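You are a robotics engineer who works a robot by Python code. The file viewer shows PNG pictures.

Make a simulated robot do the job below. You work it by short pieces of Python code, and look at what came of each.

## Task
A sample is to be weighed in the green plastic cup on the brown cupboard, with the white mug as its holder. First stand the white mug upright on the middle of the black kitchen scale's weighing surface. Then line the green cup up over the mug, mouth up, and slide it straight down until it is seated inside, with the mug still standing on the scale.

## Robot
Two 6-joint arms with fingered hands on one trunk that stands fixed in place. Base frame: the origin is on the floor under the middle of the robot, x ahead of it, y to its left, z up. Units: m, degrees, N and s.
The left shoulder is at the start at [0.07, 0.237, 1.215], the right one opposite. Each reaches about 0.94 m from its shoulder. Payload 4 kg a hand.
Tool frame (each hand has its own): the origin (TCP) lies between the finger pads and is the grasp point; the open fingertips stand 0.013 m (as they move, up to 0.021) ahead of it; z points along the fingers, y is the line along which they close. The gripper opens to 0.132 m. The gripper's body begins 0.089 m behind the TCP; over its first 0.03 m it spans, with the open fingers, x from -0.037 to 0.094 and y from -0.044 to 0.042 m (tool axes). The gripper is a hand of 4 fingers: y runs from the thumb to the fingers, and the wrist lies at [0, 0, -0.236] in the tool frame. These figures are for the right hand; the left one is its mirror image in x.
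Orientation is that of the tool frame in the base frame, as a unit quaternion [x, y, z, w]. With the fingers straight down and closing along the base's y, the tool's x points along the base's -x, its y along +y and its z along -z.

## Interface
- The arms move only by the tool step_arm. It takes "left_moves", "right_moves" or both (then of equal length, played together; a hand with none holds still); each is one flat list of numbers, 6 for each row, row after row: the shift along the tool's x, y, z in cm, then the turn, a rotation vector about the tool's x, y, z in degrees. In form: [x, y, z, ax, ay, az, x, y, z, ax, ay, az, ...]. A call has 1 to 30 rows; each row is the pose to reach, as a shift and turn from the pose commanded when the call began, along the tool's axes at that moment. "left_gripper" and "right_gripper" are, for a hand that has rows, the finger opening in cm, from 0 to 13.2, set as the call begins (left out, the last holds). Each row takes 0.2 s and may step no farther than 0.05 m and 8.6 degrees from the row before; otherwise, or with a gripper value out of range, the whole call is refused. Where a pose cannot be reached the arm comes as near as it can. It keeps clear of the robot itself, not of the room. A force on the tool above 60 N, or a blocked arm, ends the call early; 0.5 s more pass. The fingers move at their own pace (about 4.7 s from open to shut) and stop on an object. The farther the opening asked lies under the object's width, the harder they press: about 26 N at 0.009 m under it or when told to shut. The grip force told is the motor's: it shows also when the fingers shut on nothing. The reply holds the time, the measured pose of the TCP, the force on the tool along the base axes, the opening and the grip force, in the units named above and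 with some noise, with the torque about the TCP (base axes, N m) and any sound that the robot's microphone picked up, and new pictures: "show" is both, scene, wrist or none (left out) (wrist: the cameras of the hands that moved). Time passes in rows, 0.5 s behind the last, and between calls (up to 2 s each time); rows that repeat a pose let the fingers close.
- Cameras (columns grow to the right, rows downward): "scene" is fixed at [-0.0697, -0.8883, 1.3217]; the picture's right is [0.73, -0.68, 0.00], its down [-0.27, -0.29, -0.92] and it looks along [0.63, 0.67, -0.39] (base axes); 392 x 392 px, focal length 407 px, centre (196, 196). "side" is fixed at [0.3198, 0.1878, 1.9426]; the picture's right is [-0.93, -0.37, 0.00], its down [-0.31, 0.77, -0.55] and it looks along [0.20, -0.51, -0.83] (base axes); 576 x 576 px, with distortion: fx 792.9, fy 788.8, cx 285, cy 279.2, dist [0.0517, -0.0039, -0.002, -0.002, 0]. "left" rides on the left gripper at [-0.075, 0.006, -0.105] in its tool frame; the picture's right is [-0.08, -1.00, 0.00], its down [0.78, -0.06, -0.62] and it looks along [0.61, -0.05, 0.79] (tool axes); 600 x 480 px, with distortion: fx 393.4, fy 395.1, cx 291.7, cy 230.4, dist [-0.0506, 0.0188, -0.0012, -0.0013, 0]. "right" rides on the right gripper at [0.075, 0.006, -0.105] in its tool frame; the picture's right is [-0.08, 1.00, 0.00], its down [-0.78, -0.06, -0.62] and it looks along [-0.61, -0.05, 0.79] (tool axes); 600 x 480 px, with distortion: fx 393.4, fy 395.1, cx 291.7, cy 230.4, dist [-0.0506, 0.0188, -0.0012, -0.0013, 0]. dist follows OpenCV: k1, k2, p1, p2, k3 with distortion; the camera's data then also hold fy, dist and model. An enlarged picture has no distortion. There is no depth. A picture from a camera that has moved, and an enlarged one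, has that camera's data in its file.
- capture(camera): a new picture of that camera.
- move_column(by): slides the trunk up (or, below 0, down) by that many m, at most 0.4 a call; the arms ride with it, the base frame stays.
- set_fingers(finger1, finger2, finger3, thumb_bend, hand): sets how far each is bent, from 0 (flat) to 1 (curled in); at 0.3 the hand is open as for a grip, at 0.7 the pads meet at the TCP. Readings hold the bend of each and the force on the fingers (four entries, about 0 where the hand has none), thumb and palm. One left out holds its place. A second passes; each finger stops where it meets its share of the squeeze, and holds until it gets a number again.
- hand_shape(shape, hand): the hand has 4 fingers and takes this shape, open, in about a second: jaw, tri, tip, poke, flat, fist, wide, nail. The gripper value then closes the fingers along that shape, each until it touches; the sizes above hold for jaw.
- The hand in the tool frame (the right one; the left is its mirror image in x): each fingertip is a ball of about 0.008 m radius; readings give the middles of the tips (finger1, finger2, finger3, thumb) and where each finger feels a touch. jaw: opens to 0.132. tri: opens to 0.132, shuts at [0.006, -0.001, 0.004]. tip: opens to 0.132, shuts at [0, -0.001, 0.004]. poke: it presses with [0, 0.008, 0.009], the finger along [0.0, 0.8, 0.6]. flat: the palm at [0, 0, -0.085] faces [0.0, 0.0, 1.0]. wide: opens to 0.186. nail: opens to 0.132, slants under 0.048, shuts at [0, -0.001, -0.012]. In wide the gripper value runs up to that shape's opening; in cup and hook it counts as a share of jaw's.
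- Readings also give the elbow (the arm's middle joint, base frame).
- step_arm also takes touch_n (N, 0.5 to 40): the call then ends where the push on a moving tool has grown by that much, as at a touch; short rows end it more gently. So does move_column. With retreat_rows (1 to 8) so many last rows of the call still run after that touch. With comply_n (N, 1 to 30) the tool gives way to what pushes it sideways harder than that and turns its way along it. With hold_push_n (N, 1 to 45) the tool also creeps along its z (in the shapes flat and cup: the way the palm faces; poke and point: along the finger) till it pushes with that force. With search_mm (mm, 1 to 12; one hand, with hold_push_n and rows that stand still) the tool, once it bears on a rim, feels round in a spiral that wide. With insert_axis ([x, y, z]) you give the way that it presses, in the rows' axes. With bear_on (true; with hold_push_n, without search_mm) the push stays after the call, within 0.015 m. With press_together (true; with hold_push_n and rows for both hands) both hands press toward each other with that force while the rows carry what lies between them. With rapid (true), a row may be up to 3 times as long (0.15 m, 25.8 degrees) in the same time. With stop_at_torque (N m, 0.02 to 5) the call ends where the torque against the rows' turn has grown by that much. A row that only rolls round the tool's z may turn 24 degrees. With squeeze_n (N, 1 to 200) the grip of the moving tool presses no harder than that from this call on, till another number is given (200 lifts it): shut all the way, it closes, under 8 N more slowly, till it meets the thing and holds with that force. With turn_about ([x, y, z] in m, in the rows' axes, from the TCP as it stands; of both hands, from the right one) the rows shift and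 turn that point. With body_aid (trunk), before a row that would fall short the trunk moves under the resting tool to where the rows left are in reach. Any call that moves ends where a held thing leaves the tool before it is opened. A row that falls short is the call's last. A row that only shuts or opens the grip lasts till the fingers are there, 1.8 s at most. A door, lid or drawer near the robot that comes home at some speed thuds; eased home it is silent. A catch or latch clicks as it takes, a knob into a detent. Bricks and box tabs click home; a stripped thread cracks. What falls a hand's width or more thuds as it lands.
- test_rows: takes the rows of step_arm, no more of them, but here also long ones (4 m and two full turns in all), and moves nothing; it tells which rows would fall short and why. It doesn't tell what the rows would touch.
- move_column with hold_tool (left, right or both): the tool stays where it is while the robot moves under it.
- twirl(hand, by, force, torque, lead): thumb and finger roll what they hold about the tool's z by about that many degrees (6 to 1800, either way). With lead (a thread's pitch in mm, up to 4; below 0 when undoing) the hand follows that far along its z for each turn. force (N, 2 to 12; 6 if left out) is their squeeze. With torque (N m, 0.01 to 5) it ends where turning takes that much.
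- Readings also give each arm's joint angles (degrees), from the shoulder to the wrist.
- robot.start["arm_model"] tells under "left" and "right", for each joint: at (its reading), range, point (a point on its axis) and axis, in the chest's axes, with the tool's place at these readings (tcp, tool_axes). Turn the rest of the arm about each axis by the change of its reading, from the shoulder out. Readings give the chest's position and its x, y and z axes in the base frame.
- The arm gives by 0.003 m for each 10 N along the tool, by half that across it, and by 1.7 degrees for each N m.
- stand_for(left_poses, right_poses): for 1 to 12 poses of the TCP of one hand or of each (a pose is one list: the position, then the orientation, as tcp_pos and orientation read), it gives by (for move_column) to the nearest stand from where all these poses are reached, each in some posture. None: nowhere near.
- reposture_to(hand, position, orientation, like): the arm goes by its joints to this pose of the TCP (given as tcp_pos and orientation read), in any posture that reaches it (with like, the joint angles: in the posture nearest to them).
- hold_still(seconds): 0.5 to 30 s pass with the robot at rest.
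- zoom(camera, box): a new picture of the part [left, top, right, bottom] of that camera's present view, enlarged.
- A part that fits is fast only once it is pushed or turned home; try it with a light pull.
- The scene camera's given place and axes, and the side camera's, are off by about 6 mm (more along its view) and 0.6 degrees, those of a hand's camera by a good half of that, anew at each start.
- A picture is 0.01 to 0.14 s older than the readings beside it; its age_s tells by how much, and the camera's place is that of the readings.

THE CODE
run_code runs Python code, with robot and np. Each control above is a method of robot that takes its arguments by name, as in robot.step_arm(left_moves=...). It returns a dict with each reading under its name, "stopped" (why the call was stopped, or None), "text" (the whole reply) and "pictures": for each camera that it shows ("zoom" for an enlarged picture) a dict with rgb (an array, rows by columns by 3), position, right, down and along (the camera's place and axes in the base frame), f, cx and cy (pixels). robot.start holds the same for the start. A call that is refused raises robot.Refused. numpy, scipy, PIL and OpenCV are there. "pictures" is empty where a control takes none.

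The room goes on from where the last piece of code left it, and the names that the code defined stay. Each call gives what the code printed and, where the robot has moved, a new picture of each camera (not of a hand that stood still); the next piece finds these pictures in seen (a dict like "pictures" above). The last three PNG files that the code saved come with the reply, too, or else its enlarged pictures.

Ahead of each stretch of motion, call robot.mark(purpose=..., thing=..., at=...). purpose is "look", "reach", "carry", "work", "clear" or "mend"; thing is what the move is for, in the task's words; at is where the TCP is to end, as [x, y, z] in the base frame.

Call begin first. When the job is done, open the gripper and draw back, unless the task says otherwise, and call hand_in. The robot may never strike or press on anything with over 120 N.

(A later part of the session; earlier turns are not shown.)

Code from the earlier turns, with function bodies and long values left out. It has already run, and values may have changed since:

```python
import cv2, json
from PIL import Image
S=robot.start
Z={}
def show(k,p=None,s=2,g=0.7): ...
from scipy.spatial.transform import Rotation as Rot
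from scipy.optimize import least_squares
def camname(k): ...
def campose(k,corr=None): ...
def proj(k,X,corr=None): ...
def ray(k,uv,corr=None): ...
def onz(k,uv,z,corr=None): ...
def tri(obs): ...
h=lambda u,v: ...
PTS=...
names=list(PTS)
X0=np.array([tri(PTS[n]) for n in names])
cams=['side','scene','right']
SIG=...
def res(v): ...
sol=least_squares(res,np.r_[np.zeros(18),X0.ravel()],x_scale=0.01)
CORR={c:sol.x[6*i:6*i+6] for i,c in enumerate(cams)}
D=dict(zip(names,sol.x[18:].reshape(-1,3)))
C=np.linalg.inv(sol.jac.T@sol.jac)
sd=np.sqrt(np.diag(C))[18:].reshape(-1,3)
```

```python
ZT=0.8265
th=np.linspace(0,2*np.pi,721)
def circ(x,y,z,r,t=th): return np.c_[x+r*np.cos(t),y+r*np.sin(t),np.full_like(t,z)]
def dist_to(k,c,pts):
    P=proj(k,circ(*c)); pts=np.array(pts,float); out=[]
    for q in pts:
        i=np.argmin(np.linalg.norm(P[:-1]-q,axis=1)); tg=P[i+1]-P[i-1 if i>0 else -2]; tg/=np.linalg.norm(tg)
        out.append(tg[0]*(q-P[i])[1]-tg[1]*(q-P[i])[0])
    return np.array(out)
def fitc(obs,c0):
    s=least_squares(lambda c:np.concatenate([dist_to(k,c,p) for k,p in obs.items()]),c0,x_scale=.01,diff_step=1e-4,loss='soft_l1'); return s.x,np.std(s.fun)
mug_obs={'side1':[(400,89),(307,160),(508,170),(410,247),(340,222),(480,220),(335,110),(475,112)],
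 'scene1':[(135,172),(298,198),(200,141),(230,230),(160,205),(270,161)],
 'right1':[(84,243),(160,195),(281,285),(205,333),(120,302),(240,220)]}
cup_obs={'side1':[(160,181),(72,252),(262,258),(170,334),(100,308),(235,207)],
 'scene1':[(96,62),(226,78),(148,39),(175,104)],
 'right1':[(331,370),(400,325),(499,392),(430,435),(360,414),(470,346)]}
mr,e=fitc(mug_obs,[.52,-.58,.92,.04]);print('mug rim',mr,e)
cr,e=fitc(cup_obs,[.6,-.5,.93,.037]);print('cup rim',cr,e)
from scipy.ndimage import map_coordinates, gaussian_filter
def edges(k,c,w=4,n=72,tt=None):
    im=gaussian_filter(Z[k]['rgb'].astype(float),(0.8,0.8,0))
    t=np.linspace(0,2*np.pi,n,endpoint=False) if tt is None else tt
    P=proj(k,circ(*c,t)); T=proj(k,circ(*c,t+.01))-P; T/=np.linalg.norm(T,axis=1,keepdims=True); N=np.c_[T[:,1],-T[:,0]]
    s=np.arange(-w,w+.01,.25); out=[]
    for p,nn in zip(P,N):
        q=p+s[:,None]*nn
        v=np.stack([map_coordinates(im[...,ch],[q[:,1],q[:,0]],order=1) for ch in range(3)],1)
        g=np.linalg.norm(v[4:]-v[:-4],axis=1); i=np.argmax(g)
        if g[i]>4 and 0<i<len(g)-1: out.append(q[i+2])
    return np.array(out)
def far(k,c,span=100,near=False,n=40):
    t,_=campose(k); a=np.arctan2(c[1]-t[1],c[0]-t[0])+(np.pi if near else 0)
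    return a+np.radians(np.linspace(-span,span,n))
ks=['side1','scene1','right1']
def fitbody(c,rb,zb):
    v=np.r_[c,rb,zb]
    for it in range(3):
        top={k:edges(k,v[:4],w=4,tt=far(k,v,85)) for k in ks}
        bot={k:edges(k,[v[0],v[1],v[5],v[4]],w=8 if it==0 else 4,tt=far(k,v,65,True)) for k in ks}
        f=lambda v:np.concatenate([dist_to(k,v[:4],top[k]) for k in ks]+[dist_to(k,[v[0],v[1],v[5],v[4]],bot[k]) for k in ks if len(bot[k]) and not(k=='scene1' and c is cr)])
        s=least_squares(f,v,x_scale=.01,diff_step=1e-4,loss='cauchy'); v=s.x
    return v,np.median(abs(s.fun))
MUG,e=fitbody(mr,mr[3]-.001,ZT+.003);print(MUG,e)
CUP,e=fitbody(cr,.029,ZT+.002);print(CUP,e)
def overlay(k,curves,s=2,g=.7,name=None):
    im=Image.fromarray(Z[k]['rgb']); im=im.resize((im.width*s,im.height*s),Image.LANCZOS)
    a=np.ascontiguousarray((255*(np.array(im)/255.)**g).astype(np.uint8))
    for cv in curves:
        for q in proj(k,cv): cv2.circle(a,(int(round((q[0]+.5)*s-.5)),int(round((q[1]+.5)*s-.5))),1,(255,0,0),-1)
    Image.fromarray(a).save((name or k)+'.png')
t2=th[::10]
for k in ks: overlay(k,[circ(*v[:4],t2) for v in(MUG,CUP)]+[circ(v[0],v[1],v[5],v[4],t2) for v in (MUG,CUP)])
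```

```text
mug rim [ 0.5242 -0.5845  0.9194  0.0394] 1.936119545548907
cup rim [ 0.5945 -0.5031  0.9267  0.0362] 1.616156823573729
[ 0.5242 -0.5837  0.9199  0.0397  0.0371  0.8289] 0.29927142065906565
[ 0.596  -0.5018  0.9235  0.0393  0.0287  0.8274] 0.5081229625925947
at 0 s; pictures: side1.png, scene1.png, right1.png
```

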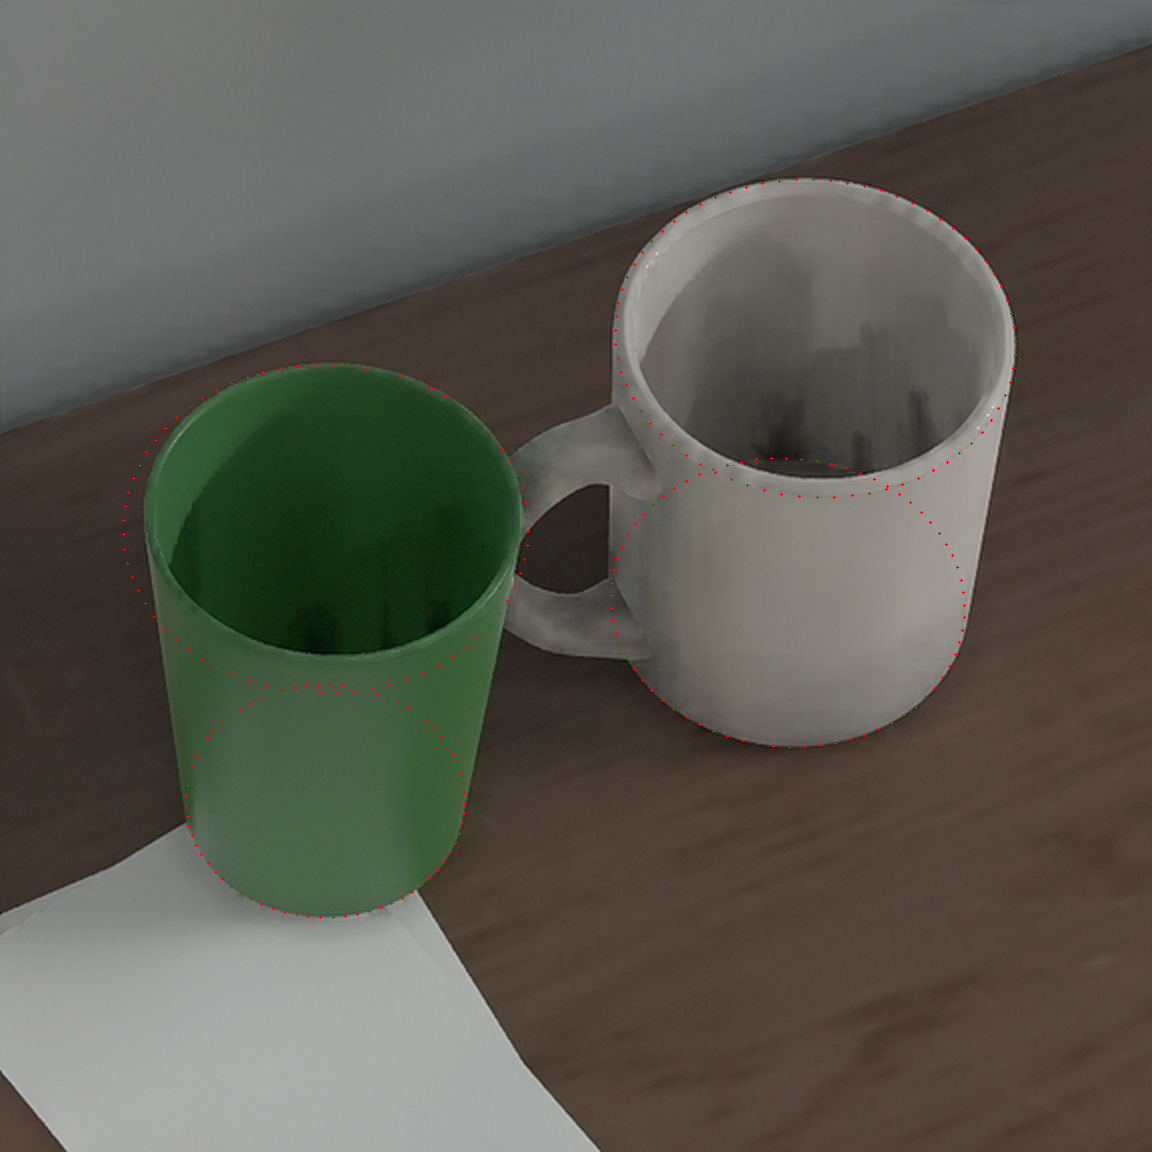

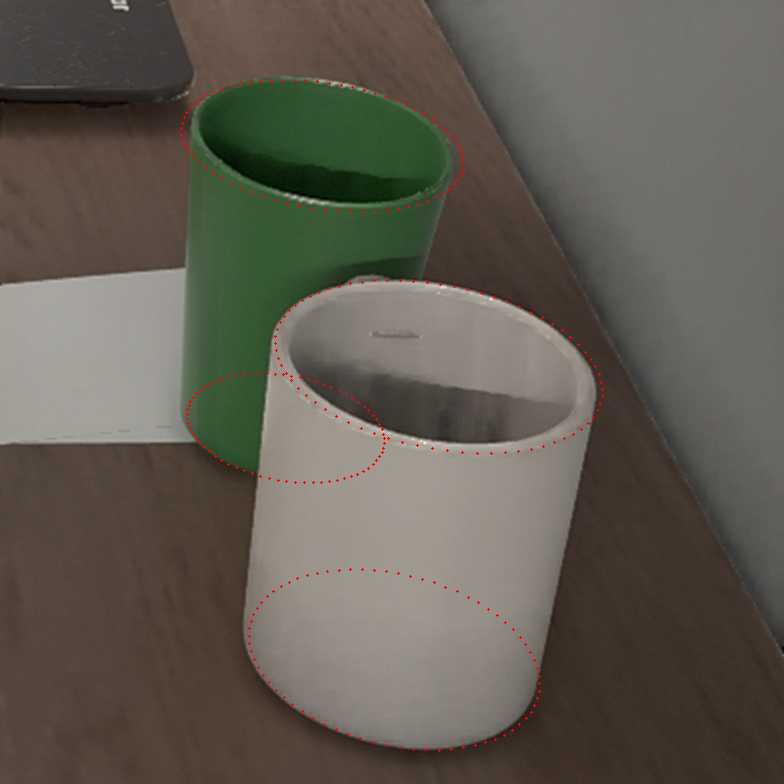

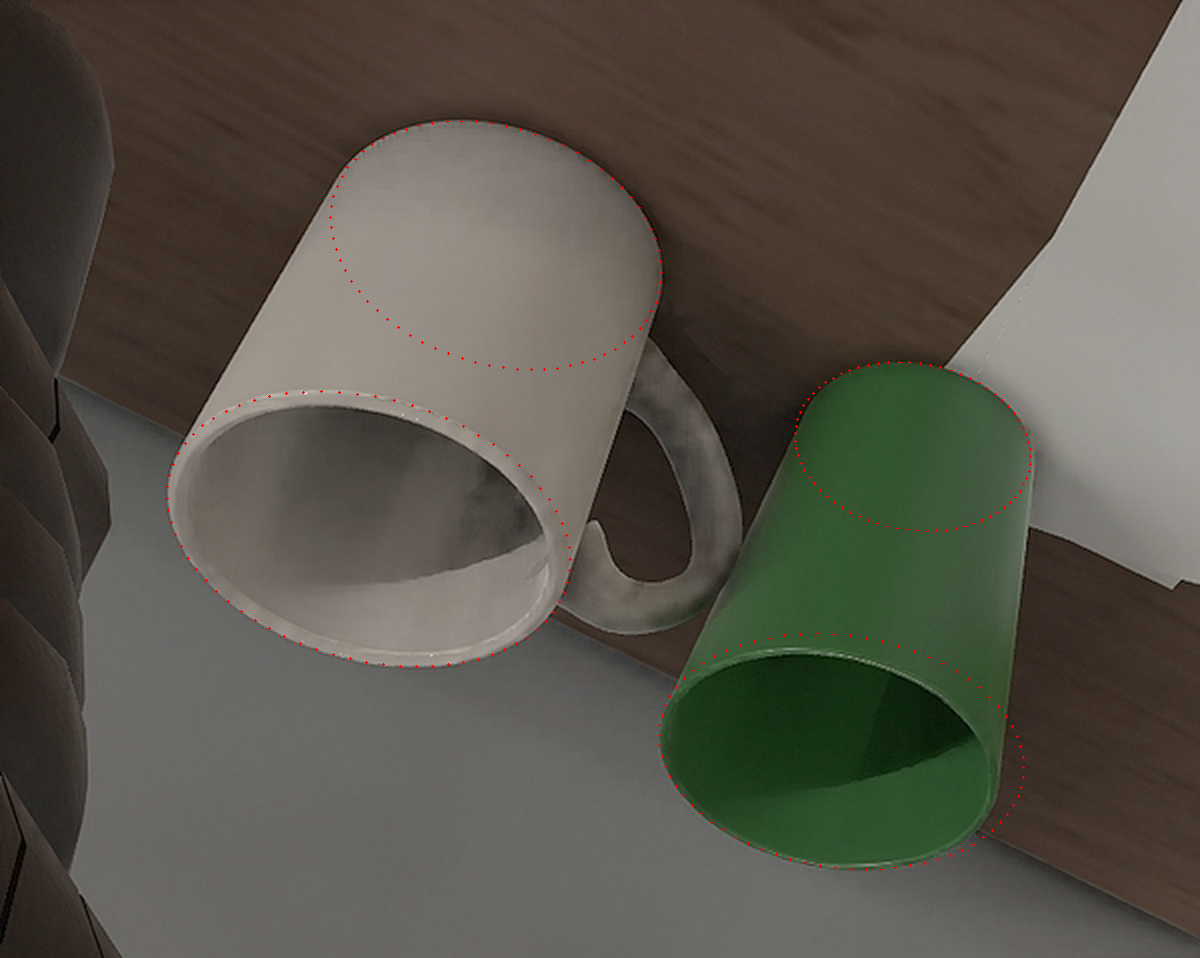

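```python
def fitrim(c,ks,span=110,w=4,near=False):
    c=np.array(c,float)
    for it in range(3):
        top={k:edges(k,c,w=w,tt=far(k,c,span,near,60)) for k in ks}
        s=least_squares(lambda v:np.concatenate([dist_to(k,v,top[k]) for k in ks]),c,x_scale=.01,diff_step=1e-4,loss='soft_l1'); c=s.x
    return c,np.median(abs(s.fun))
cr2,e=fitrim(cr,ks);print(cr2,e)
mr2,e=fitrim(mr,ks);print(mr2,e)
for k in ks:
    for nm,c in(('cup',cr2),('mug',mr2)):
        pts=edges(k,c,w=4,tt=far(k,c,110,False,60))
        s=least_squares(lambda v:dist_to(k,[v[0],v[1],c[2],v[2]],pts),c[[0,1,3]],x_scale=.01,diff_step=1e-4,loss='soft_l1');print(k,nm,s.x,np.median(abs(s.fun)))
for k in ['side1','right1']:
    c=np.array([CUP[0],CUP[1],ZT+.002,.029])
    pts=edges(k,c,w=5,tt=far(k,c,75,True,60))
    s=least_squares(lambda v:dist_to(k,[v[0],v[1],c[2],v[2]],pts),c[[0,1,3]],x_scale=.01,diff_step=1e-4,loss='soft_l1');print(k,'cupbase',s.x,np.median(abs(s.fun)))
# scale outline
ZS=0.845
ed={'left':[(133,385),(325,985)],'back':[(200,263),(670,96)],'right':[(785,150),(1020,740)],'front':[(440,1037),(980,826)]}
E={k:onz('side2',np.array(v)/2,ZS)[:,:2] for k,v in ed.items()}
def inter(a,b):
    t=np.linalg.solve(np.c_[a[1]-a[0],b[0]-b[1]],b[0]-a[0]); return a[0]+t[0]*(a[1]-a[0])
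SC=np.array([inter(E['left'],E['back']),inter(E['back'],E['right']),inter(E['right'],E['front']),inter(E['front'],E['left'])])
print(SC,SC.mean(0),np.linalg.norm(SC-np.roll(SC,1,0),axis=1))
print('handle',tri([('side1',h(612,406)),('right1',h(560,605))]), onz('scene1',[h(367,276)],0.908), onz('side1',[h(560,450)],0.905),onz('right1',[h(640,608)],0.905))
print('front edge',onz('side0',[(83,552),(500,372)],ZT),'back edge',onz('side0',[(18,314),(575,126)],ZT))
print('shelf',onz('side0',[(76,190),(575,36),(21,42)],1.33))
print('cloth',onz('side0',[(473,202),(530,275),(530,245)],ZT))
for k in ks: overlay(k,[circ(*v[:4],t2) for v in(mr2,cr2)]+[circ(*mr2[:3],.035,t2)])
```

```text
[ 0.5949 -0.5035  0.9254  0.0367] 1.118640782511765
[ 0.5242 -0.5836  0.9195  0.0399] 0.5168074593248322
side1 cup [ 0.5952 -0.5035  0.0368] 0.3511778041672897
side1 mug [ 0.5245 -0.5837  0.04  ] 0.17697021494281806
scene1 cup [ 0.595  -0.5023  0.0359] 0.9547775294416556
scene1 mug [ 0.5237 -0.5828  0.0395] 0.400737766589342
right1 cup [ 0.5944 -0.5036  0.0367] 0.6120996097316311
right1 mug [ 0.5244 -0.584   0.0397] 0.3336207160770503
side1 cupbase [ 0.5958 -0.5012  0.0287] 0.12448990037294716
right1 cupbase [ 0.5949 -0.5007  0.0283] 0.2284789740526665
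[[ 0.8495 -0.2559]
 [ 0.7306 -0.3754]
 [ 0.5793 -0.2207]
 [ 0.6971 -0.1032]] [ 0.7141 -0.2388] [0.2157 0.1686 0.2163 0.1664]
handle [ 0.5568 -0.5568  0.9119] [[ 0.5656 -0.5388  0.908 ]] [[ 0.5644 -0.5488  0.905 ]] [[ 0.5657 -0.5428  0.905 ]]
front edge [[ 0.6853  0.013   0.8265]
 [ 0.2189 -0.4707  0.8265]] back edge [[ 0.9762 -0.2816  0.8265]
 [ 0.2102 -1.0485  0.8265]]
shelf [[ 0.707  -0.2182  1.33  ]
 [ 0.2876 -0.6366  1.33  ]
 [ 0.8755 -0.3881  1.33  ]]
cloth [[ 0.3444 -0.7916  0.8265]
 [ 0.2148 -0.671   0.8265]
 [ 0.2284 -0.7337  0.8265]]
at 0 s; pictures: side1.png, scene1.png, right1.png
```

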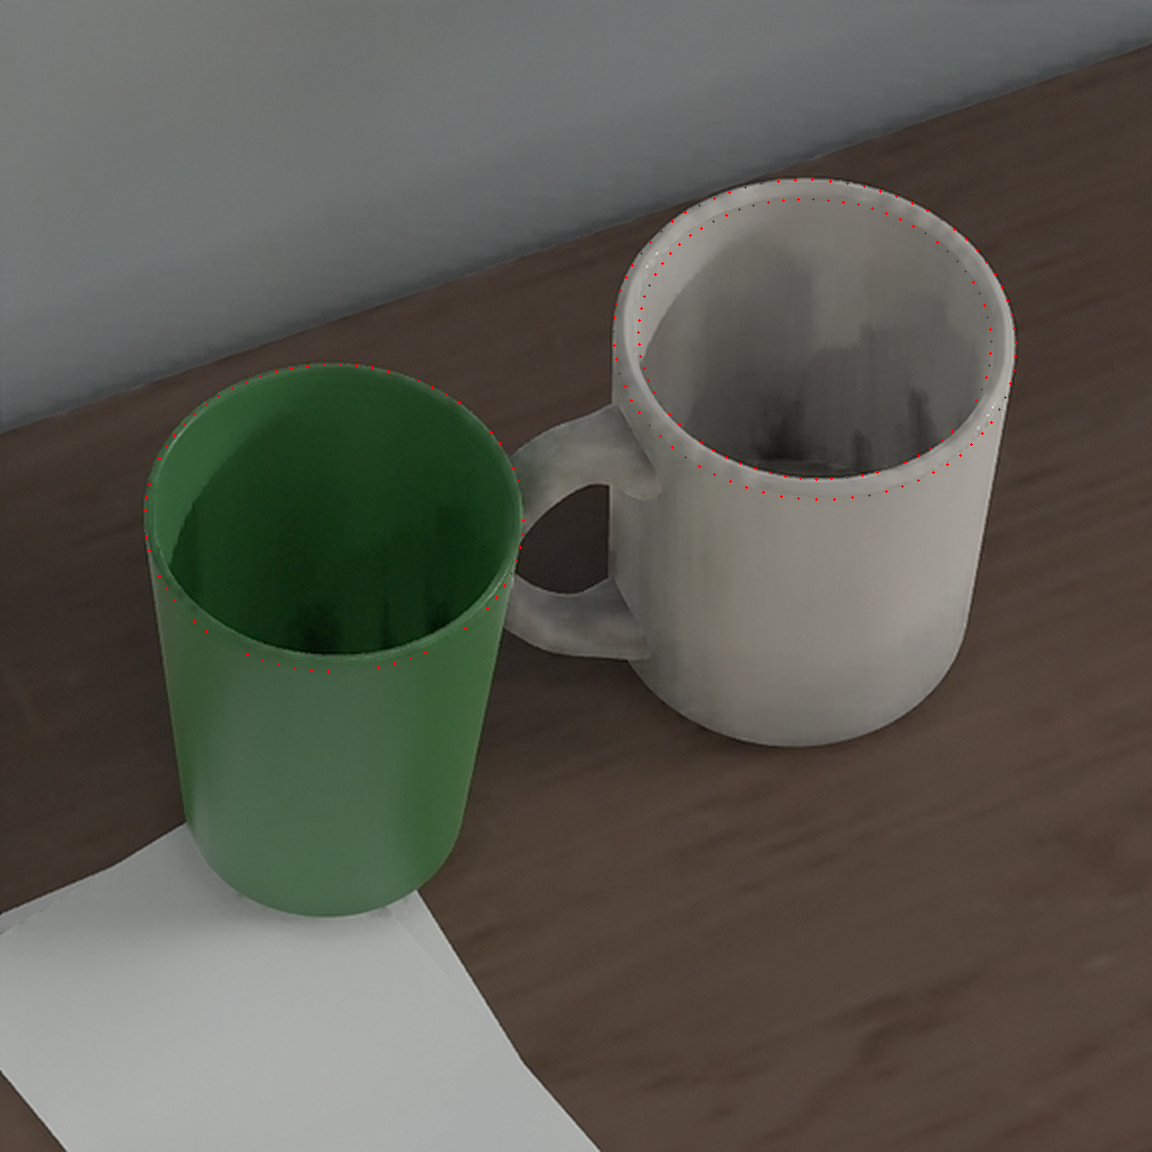

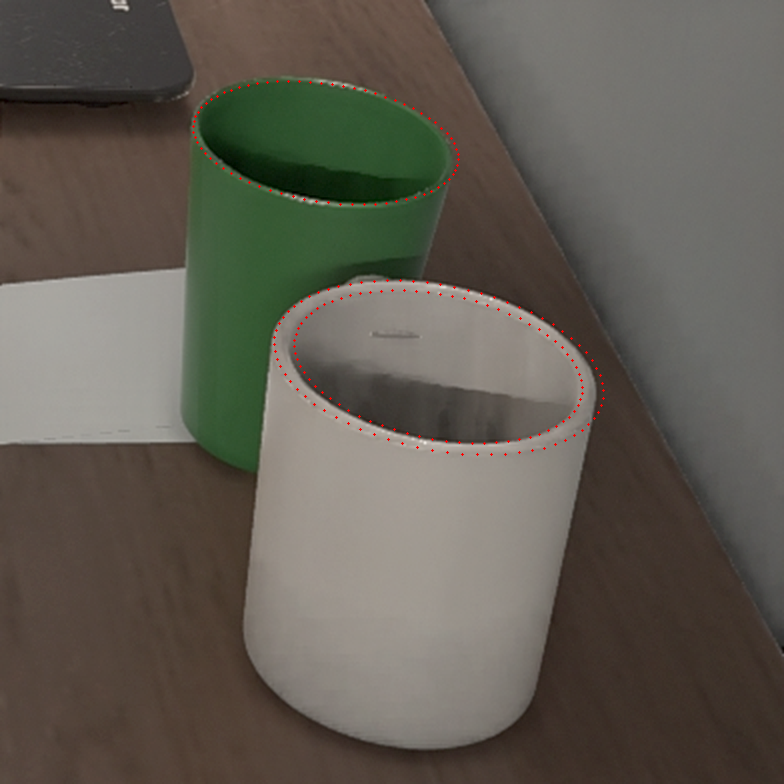

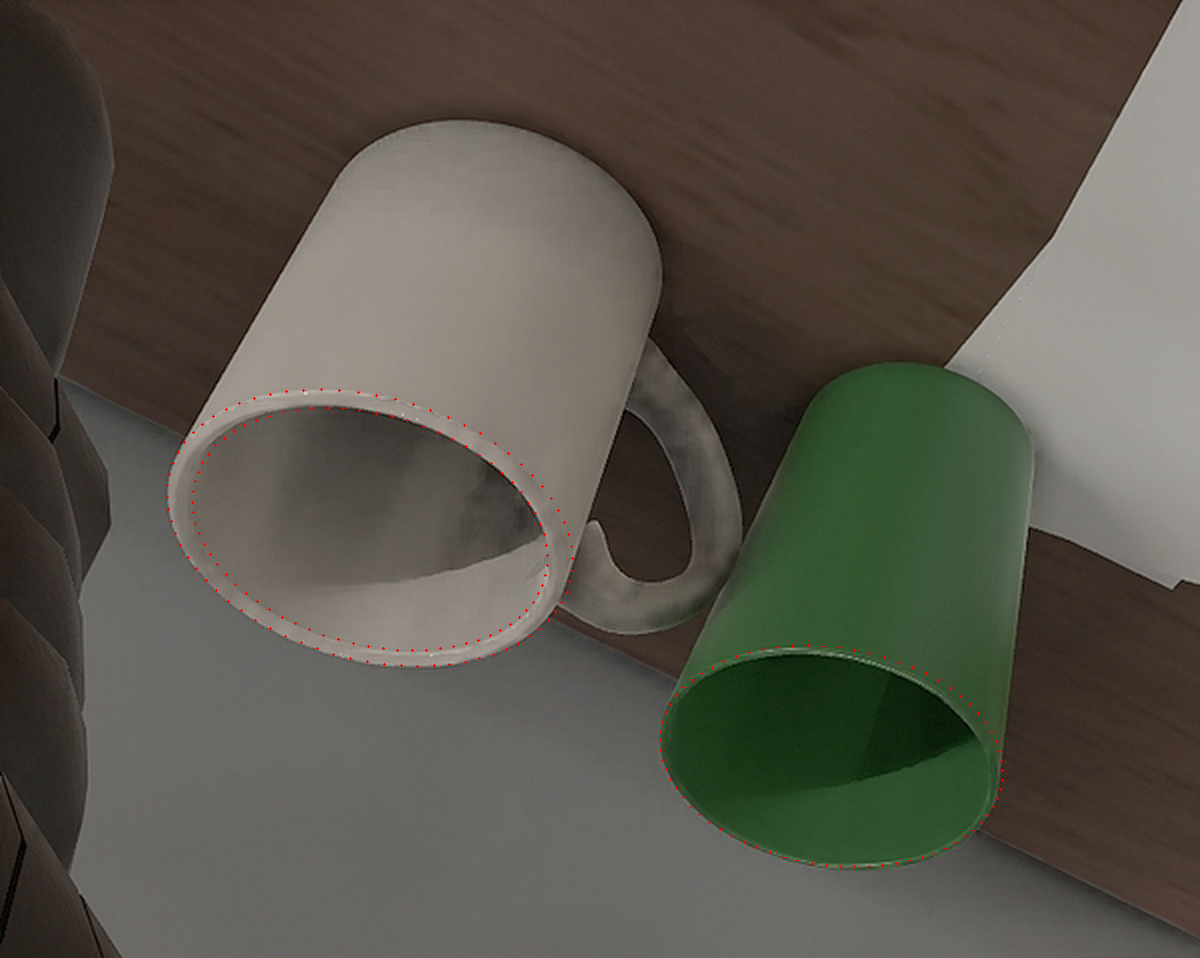

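```python
AM=S['arm_model']['right']
Q0=np.array(AM['at']);PP=np.array(AM['point']);AX=np.array(AM['axis']);RG=np.array(AM['range'])
def fk(q,cz=1.216):
    R=np.eye(3);t=np.zeros(3);pts=[]
    for i in range(7):
        pts.append(R@PP[i]+t)
        if i==2: continue
        Ri=Rot.from_rotvec(AX[i]/np.linalg.norm(AX[i])*np.radians(q[i]-Q0[i])).as_matrix()
        t=t+R@(PP[i]-Ri@PP[i]);R=R@Ri
    o=np.array([0,0,cz])
    return R@np.array(AM['tcp'])+t+o,R@np.array(AM['tool_axes']).T,np.array(pts)+o
idx=[0,1,3,4,5,6]
def ik(p,R,q0,cz=1.216):
    def f(v):
        q=np.zeros(7);q[idx]=v;a,b,_=fk(q,cz)
        return np.r_[a-p,0.3*Rot.from_matrix(b@R.T).as_rotvec()]
    s=least_squares(f,np.array(q0)[idx]);q=np.zeros(7);q[idx]=s.x;return q,np.linalg.norm(s.fun)
U=np.array([1,1,0])/2**.5;W=np.array([1,-1,0])/2**.5;UP=np.array([0,0,1.])
Rdown=np.diag([-1.,1,-1])
def Ryaw(a): return Rot.from_euler('z',a,degrees=True).as_matrix()@Rdown
def shelfd(P):
    u=P@U;w=P@W;z=P[:,2]
    return np.sqrt(np.maximum(u-.346,0)**2+np.maximum(.654-w,0)**2+np.maximum(np.maximum(1.302-z,z-1.33),0)**2)
def seg(a,b): return a+np.linspace(0,1,30)[:,None]*(b-a)
t,d=ray('scene3',[h(592,600),h(640,275),h(315,198),h(490,350)])
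B=t+d*((.891-t@W)/(d@W))[:,None];print('bracket',B[:2]@U,B[:2,2]);ub=B[0]@U
B=t+d*((ub-t@U)/(d@U))[:,None];print(B@W,B[:,2])
GOAL=np.r_[SC.mean(0),0]+0.009*W
for cz in [1.216,1.15,1.1,1.05]:
    print('cz',cz);q=Q0
    for nm,p in [('start',[.2265,-.3385,1.198+cz-1.216]),('premug',[.524,-.584,.96]),('mug',[.524,-.584,.90]),('cup',[.595,-.503,.935]),('cuplift',[.595,-.503,.98]),('scale',GOAL+[0,0,.92]),('over',GOAL+[0,0,1.07])]:
        q,e=ik(np.array(p),Ryaw(45),q,cz);_,_,P=fk(q,cz)
        print(nm,np.round(q),round(e,4),'elbow',P[3],'clear',round(shelfd(seg(P[3],P[5])).min(),3))
```

```text
bracket [0.2246 0.2293] [1.1214 1.2593]
[0.891  0.8894 0.7503 0.831 ] [1.1214 1.2596 1.2887 1.2285]
cz 1.216
start [ 46. 110.   0. 142. -42. 105.  95.] 0.0 elbow [ 0.003  -0.5739  1.3229] clear 0.246
premug [  34.   52.    0.   81. -132.  119.   37.] 0.0 elbow [ 0.2199 -0.519   1.0512] clear 0.106
mug [  28.   51.    0.   80. -133.  112.   37.] 0.0 elbow [ 0.2052 -0.5136  1.0307] clear 0.166
cup [  43.   34.    0.   76. -151.  121.   36.] 0.0 elbow [ 0.2935 -0.4391  1.0203] clear 0.131
cuplift [  47.   35.    0.   76. -152.  126.   36.] 0.0 elbow [ 0.3078 -0.4403  1.0393] clear 0.086
scale [  59.    1.    0.   53. -180.  112.   44.] 0.0 elbow [ 0.3921 -0.2419  1.0566] clear 0.146
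over [  73.    1.    0.   52. -180.  124.   44.] 0.0 elbow [ 0.421  -0.2419  1.1387] clear 0.0
cz 1.15
start [ 46. 110.   0. 142. -42. 105.  95.] 0.0 elbow [ 0.003  -0.5739  1.2569] clear 0.249
premug [  43.   52.    0.   81. -134.  127.   36.] 0.0 elbow [ 0.2446 -0.5174  1.0085] clear 0.106
mug [  35.   52.    0.   81. -132.  119.   37.] 0.0 elbow [ 0.2218 -0.5191  0.9873] clear 0.166
cup [  50.   35.    0.   76. -152.  128.   35.] 0.0 elbow [ 0.315  -0.4401  0.9831] clear 0.131
cuplift [  55.   34.    0.   75. -154.  132.   34.] 0.0 elbow [ 0.3313 -0.4376  1.0066] clear 0.086
scale [  64.    1.    0.   55. -180.  119.   44.] 0.0 elbow [ 0.4053 -0.242   1.0206] clear 0.146
over [  81.    1.    0.   46. -180.  127.   44.] 0.0 elbow [ 0.4286 -0.2417  1.1258] clear 0.0
cz 1.1
start [ 46. 110.   0. 142. -42. 105.  95.] 0.0 elbow [ 0.003  -0.5739  1.2069] clear 0.253
premug [  51.   50.    0.   79. -138.  133.   34.] 0.0 elbow [ 0.2684 -0.5111  0.9792] clear 0.106
mug [  42.   52.    0.   81. -134.  126.   36.] 0.0 elbow [ 0.2403 -0.5181  0.9548] clear 0.166
cup [  56.   34.    0.   75. -155.  133.   34.] 0.0 elbow [ 0.3332 -0.4372  0.9594] clear 0.131
cuplift [  62.   33.    0.   73. -158.  137.   32.] 0.0 elbow [ 0.3497 -0.4322  0.987 ] clear 0.086
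scale [  69.    1.    0.   54. -180.  122.   44.] 0.0 elbow [ 0.4151 -0.242   0.9997] clear 0.146
over [  89.    1.    0.   38. -180.  127.   44.] 0.0 elbow [ 0.4286 -0.2415  1.1259] clear 0.0
cz 1.05
start [ 46. 110.   0. 142. -42. 105.  95.] 0.0 elbow [ 0.003  -0.5739  1.1569] clear 0.257
premug [-24. 133.   0.  76. -44.  76.  34.] 0.0 elbow [ 0.197  -0.5009  1.2588] clear 0.076
mug [-28. 130.   0.  80. -47.  69.  36.] 0.0 elbow [ 0.2041 -0.5126  1.2381] clear 0.111
cup [-37. 147.   0.  73. -28.  68.  35.] 0.0 elbow [ 0.275  -0.4315  1.2725] clear 0.081
cuplift [-34. 148.   0.  69. -27.  74.  34.] 0.0 elbow [ 0.268  -0.4243  1.2847] clear 0.055
scale [-56. 179.   0.  51.  -0.  73.  44.] 0.0 elbow [ 0.3843 -0.2418  1.2249] clear 0.132
over [-58. 179.   0.  22.  -0. 100.  44.] 0.0 elbow [ 0.3898 -0.2412  1.2145] clear 0.0
at 0 s; pictures: none, as the robot has not moved
```

```python
Z['scene4']=robot.zoom(camera='scene',box=[0,0,150,150])['pictures']['zoom']
Z['side4']=robot.zoom(camera='side',box=[326,150,576,400])['pictures']['zoom']
show('scene4');show('side4')
```

```text
at 0 s; pictures: scene4.png, side4.png
```

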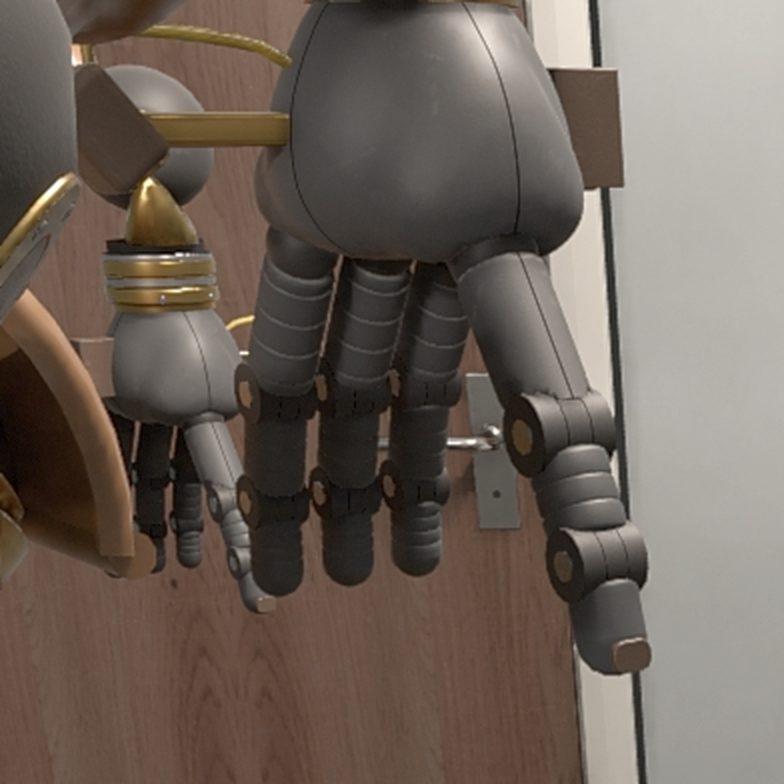

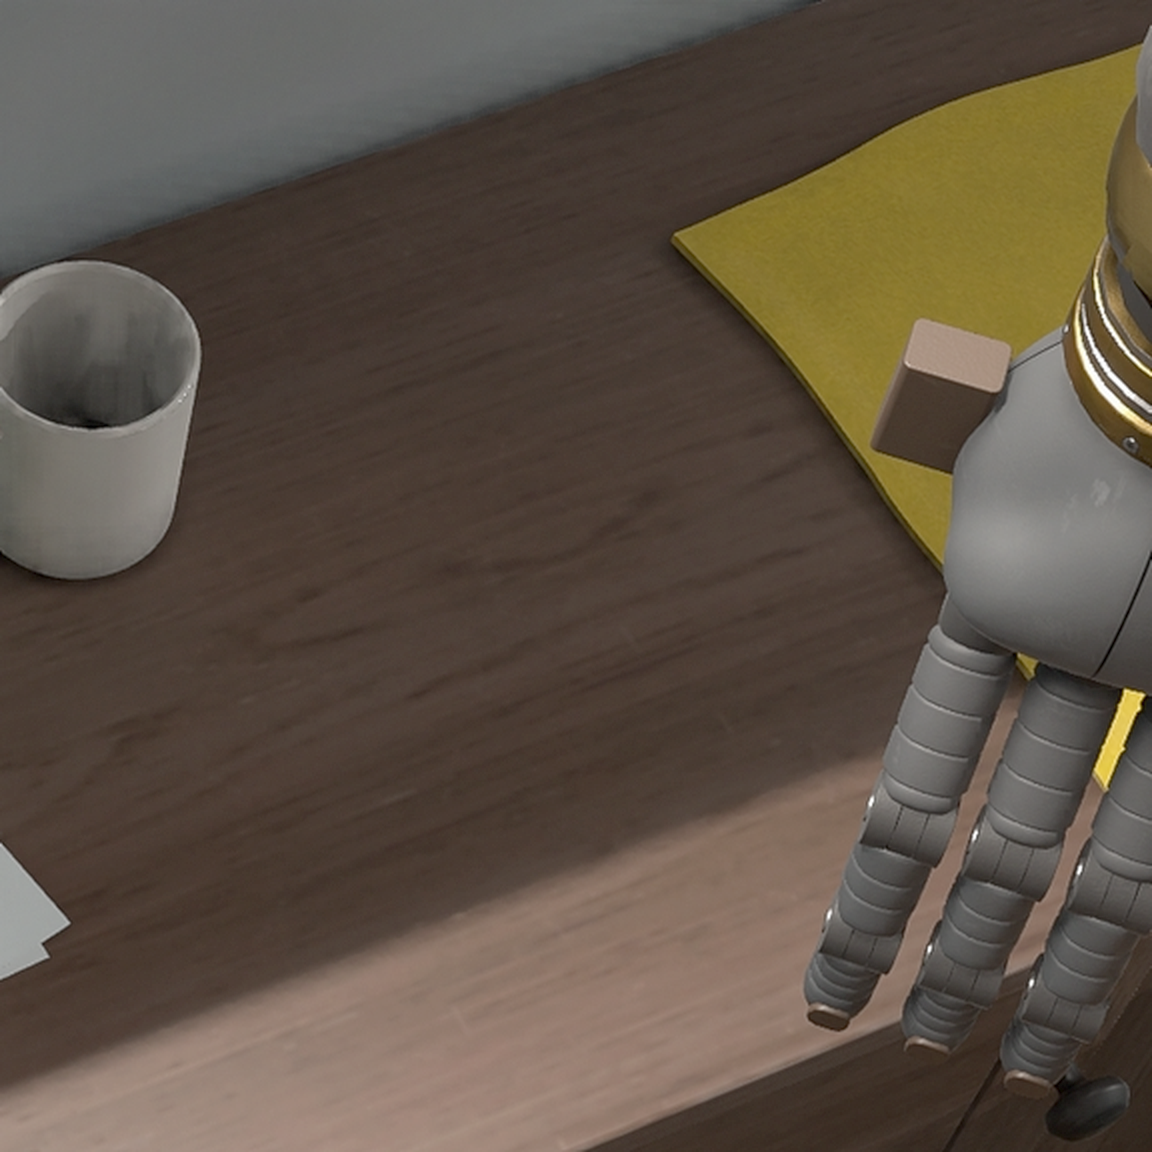

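```python
def Rht(phi,tilt):
    p,t=np.radians([phi,tilt]); z=np.array([np.sin(t)*np.cos(p),np.sin(t)*np.sin(p),-np.cos(t)]); y=np.array([-np.sin(p),np.cos(p),0]); return np.stack([np.cross(y,z),y,z],1)
def tabled(P):
    u=P@U;w=P@W;z=P[:,2]
    return np.sqrt(np.maximum(u-.495,0)**2+np.maximum(.477-w,0)**2+np.maximum(z-ZT,0)**2)
qd=np.array([28,45,0,85,-133,90,50.])
def rep(nm,p,phi,tilt,cz,q0=qd):
    q,e=ik(np.array(p),Rht(phi,tilt),q0,cz);_,_,P=fk(q,cz)
    A=np.r_[seg(P[1],P[3]),seg(P[3],P[5])]
    print(f'{nm:8s} phi{phi:4d} tilt{tilt:3d}',np.round(q),round(e,3),'elb',np.round(P[3],2),'shelf %.3f table %.3f'%(shelfd(A).min(),tabled(A).min()))
for cz in [1.216,1.32]:
    print('cz',cz)
    for tilt in [25,35]:
        for phi in [10,25]:
            rep('mug',[.524,-.584,.90],phi,tilt,cz); rep('mugup',[.524,-.584,.96],phi,tilt,cz)
        for phi in [25,45,60]:
            rep('scale',GOAL+[0,0,.92],phi,tilt,cz)
    for tilt in [45,55]:
        for phi in [0,25]:
            rep('cup',[.595,-.503,.925],phi,tilt,cz)
        for phi in [15,30]:
            rep('over',GOAL+[0,0,1.06],phi,tilt,cz);rep('in',GOAL+[0,0,.955],phi,tilt,cz)
```

```text
cz 1.216
mug      phi  10 tilt 25 [-16.  90.   0.  94. -88.  50.  83.] 0.003 elb [ 0.1  -0.6   1.21] shelf 0.147 table 0.287
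mugup    phi  10 tilt 25 [ -6.  90.   0.  94. -87.  60.  83.] 0.013 elb [ 0.1  -0.6   1.21] shelf 0.113 table 0.349
mug      phi  25 tilt 25 [ -6.  81.   0.  89. -87.  62.  61.] 0.0 elb [ 0.09 -0.59  1.16] shelf 0.171 table 0.288
mugup    phi  25 tilt 25 [ -6.  90.   0.  90. -78.  62.  61.] 0.006 elb [ 0.1  -0.6   1.21] shelf 0.112 table 0.348
scale    phi  25 tilt 25 [  41.    7.    0.   82. -163.  101.   68.] 0.0 elb [ 0.33 -0.28  0.97] shelf 0.168 table 0.151
scale    phi  45 tilt 25 [  45.   10.    0.   76. -153.  102.   49.] 0.0 elb [ 0.34 -0.3   0.99] shelf 0.168 table 0.163
scale    phi  60 tilt 25 [  48.   11.    0.   69. -149.  105.   34.] 0.0 elb [ 0.35 -0.3   1.01] shelf 0.168 table 0.179
mug      phi  10 tilt 35 [-20.  90.   0.  93. -83.  38.  78.] 0.028 elb [ 0.1  -0.6   1.21] shelf 0.158 table 0.264
mugup    phi  10 tilt 35 [ -9.  90.   0.  92. -84.  50.  79.] 0.041 elb [ 0.1  -0.6   1.21] shelf 0.123 table 0.330
mug      phi  25 tilt 35 [-20.  90.   0.  87. -64.  43.  47.] 0.015 elb [ 0.1  -0.6   1.21] shelf 0.154 table 0.265
mugup    phi  25 tilt 35 [-10.  90.   0.  86. -68.  54.  52.] 0.028 elb [ 0.1  -0.6   1.21] shelf 0.122 table 0.328
scale    phi  25 tilt 35 [  35.   10.    0.   89. -156.   92.   70.] 0.0 elb [ 0.3  -0.3   0.95] shelf 0.189 table 0.131
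scale    phi  45 tilt 35 [  39.   14.    0.   81. -143.   95.   50.] 0.0 elb [ 0.32 -0.32  0.97] shelf 0.188 table 0.143
scale    phi  60 tilt 35 [  44.   15.    0.   71. -137.   98.   35.] 0.0 elb [ 0.33 -0.33  0.99] shelf 0.188 table 0.164
cup      phi   0 tilt 45 [  -4.   70.    0.  108. -126.   49.  112.] 0.0 elb [ 0.09 -0.57  1.09] shelf 0.210 table 0.264
cup      phi  25 tilt 45 [ -0.  70.   0.  95. -91.  50.  63.] 0.0 elb [ 0.1  -0.57  1.09] shelf 0.210 table 0.266
over     phi  15 tilt 45 [  42.    9.    0.  101. -160.   98.   83.] 0.0 elb [ 0.33 -0.29  0.97] shelf 0.093 table 0.151
in       phi  15 tilt 45 [  31.    9.    0.   99. -161.   86.   80.] 0.0 elb [ 0.28 -0.29  0.93] shelf 0.188 table 0.125
over     phi  30 tilt 45 [  44.   15.    0.   96. -144.   97.   72.] 0.0 elb [ 0.33 -0.33  0.99] shelf 0.076 table 0.161
in       phi  30 tilt 45 [  33.   15.    0.   94. -145.   86.   67.] 0.0 elb [ 0.28 -0.33  0.94] shelf 0.181 table 0.124
cup      phi   0 tilt 55 [ -17.   79.    0.  110. -142.   29.  134.] 0.0 elb [ 0.08 -0.59  1.14] shelf 0.223 table 0.234
cup      phi  25 tilt 55 [-12.  77.   0.  95. -71.  30.  49.] 0.0 elb [ 0.08 -0.59  1.13] shelf 0.216 table 0.234
over     phi  15 tilt 55 [  35.   12.    0.  107. -157.   87.   84.] 0.0 elb [ 0.3  -0.31  0.95] shelf 0.126 table 0.130
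in       phi  15 tilt 55 [  24.   11.    0.  103. -157.   73.   80.] 0.0 elb [ 0.24 -0.3   0.91] shelf 0.222 table 0.121
over     phi  30 tilt 55 [  37.   19.    0.  101. -137.   85.   73.] 0.0 elb [ 0.3  -0.35  0.96] shelf 0.109 table 0.139
in       phi  30 tilt 55 [  27.   18.    0.   97. -138.   73.   66.] 0.0 elb [ 0.25 -0.35  0.93] shelf 0.213 table 0.113
cz 1.32
mug      phi  10 tilt 25 [  -5.   64.    0.   87. -110.   60.   76.] 0.0 elb [ 0.09 -0.56  1.16] shelf 0.172 table 0.288
mugup    phi  10 tilt 25 [  -9.   76.    0.   92. -100.   57.   81.] 0.0 elb [ 0.09 -0.58  1.23] shelf 0.109 table 0.348
mug      phi  25 tilt 25 [  -0.   62.    0.   81. -103.   65.   54.] 0.0 elb [ 0.1  -0.55  1.15] shelf 0.173 table 0.288
mugup    phi  25 tilt 25 [ -3.  72.   0.  87. -95.  64.  58.] 0.0 elb [ 0.1  -0.58  1.21] shelf 0.116 table 0.348
scale    phi  25 tilt 25 [  35.    6.    0.   75. -164.   88.   65.] 0.0 elb [ 0.3  -0.28  1.05] shelf 0.168 table 0.230
scale    phi  45 tilt 25 [  39.    9.    0.   68. -154.   90.   44.] 0.0 elb [ 0.31 -0.29  1.06] shelf 0.168 table 0.241
scale    phi  60 tilt 25 [  43.   10.    0.   61. -150.   92.   28.] 0.0 elb [ 0.33 -0.3   1.08] shelf 0.168 table 0.258
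mug      phi  10 tilt 35 [-17.  72.   0.  90. -99.  39.  74.] 0.0 elb [ 0.07 -0.58  1.2 ] shelf 0.171 table 0.267
mugup    phi  10 tilt 35 [-27.  90.   0.  93. -83.  29.  77.] 0.012 elb [ 0.1  -0.6   1.31] shelf 0.090 table 0.324
mug      phi  25 tilt 35 [-10.  68.   0.  82. -87.  49.  46.] 0.0 elb [ 0.08 -0.57  1.18] shelf 0.175 table 0.267
mugup    phi  25 tilt 35 [-27.  90.   0.  87. -61.  35.  43.] 0.0 elb [ 0.1  -0.6   1.31] shelf 0.083 table 0.327
scale    phi  25 tilt 35 [  29.    9.    0.   82. -157.   79.   65.] 0.0 elb [ 0.27 -0.29  1.02] shelf 0.189 table 0.214
scale    phi  45 tilt 35 [  34.   12.    0.   73. -144.   83.   43.] 0.0 elb [ 0.29 -0.31  1.05] shelf 0.188 table 0.225
scale    phi  60 tilt 35 [  39.   13.    0.   62. -138.   87.   26.] 0.0 elb [ 0.31 -0.32  1.07] shelf 0.188 table 0.246
cup      phi   0 tilt 45 [  -4.   53.    0.   99. -134.   47.  100.] 0.0 elb [ 0.09 -0.52  1.1 ] shelf 0.210 table 0.266
cup      phi  25 tilt 45 [  1.  55.   0.  87. -99.  50.  53.] 0.0 elb [ 0.1  -0.53  1.12] shelf 0.203 table 0.266
over     phi  15 tilt 45 [  31.    9.    0.   99. -161.   86.   80.] 0.0 elb [ 0.28 -0.29  1.03] shelf 0.093 table 0.218
in       phi  15 tilt 45 [  23.    8.    0.   92. -161.   71.   76.] 0.0 elb [ 0.24 -0.29  1.01] shelf 0.188 table 0.208
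over     phi  30 tilt 45 [  33.   15.    0.   94. -145.   86.   67.] 0.0 elb [ 0.28 -0.33  1.05] shelf 0.076 table 0.224
in       phi  30 tilt 45 [  26.   13.    0.   87. -145.   73.   60.] 0.0 elb [ 0.25 -0.32  1.02] shelf 0.181 table 0.207
cup      phi   0 tilt 55 [ -10.   54.    0.  100. -140.   31.  105.] 0.0 elb [ 0.06 -0.53  1.11] shelf 0.240 table 0.234
cup      phi  25 tilt 55 [ -5.  56.   0.  85. -84.  39.  39.] 0.0 elb [ 0.09 -0.54  1.12] shelf 0.224 table 0.234
over     phi  15 tilt 55 [  24.   11.    0.  103. -157.   73.   80.] 0.0 elb [ 0.24 -0.3   1.01] shelf 0.126 table 0.207
in       phi  15 tilt 55 [  17.    9.    0.   95. -157.   58.   75.] 0.0 elb [ 0.2  -0.29  0.99] shelf 0.222 table 0.201
over     phi  30 tilt 55 [  27.   18.    0.   97. -138.   73.   67.] 0.0 elb [ 0.25 -0.35  1.03] shelf 0.109 table 0.211
in       phi  30 tilt 55 [  20.   15.    0.   89. -137.   61.   57.] 0.0 elb [ 0.22 -0.33  1.01] shelf 0.213 table 0.199
at 0 s; pictures: none, as the robot has not moved
```

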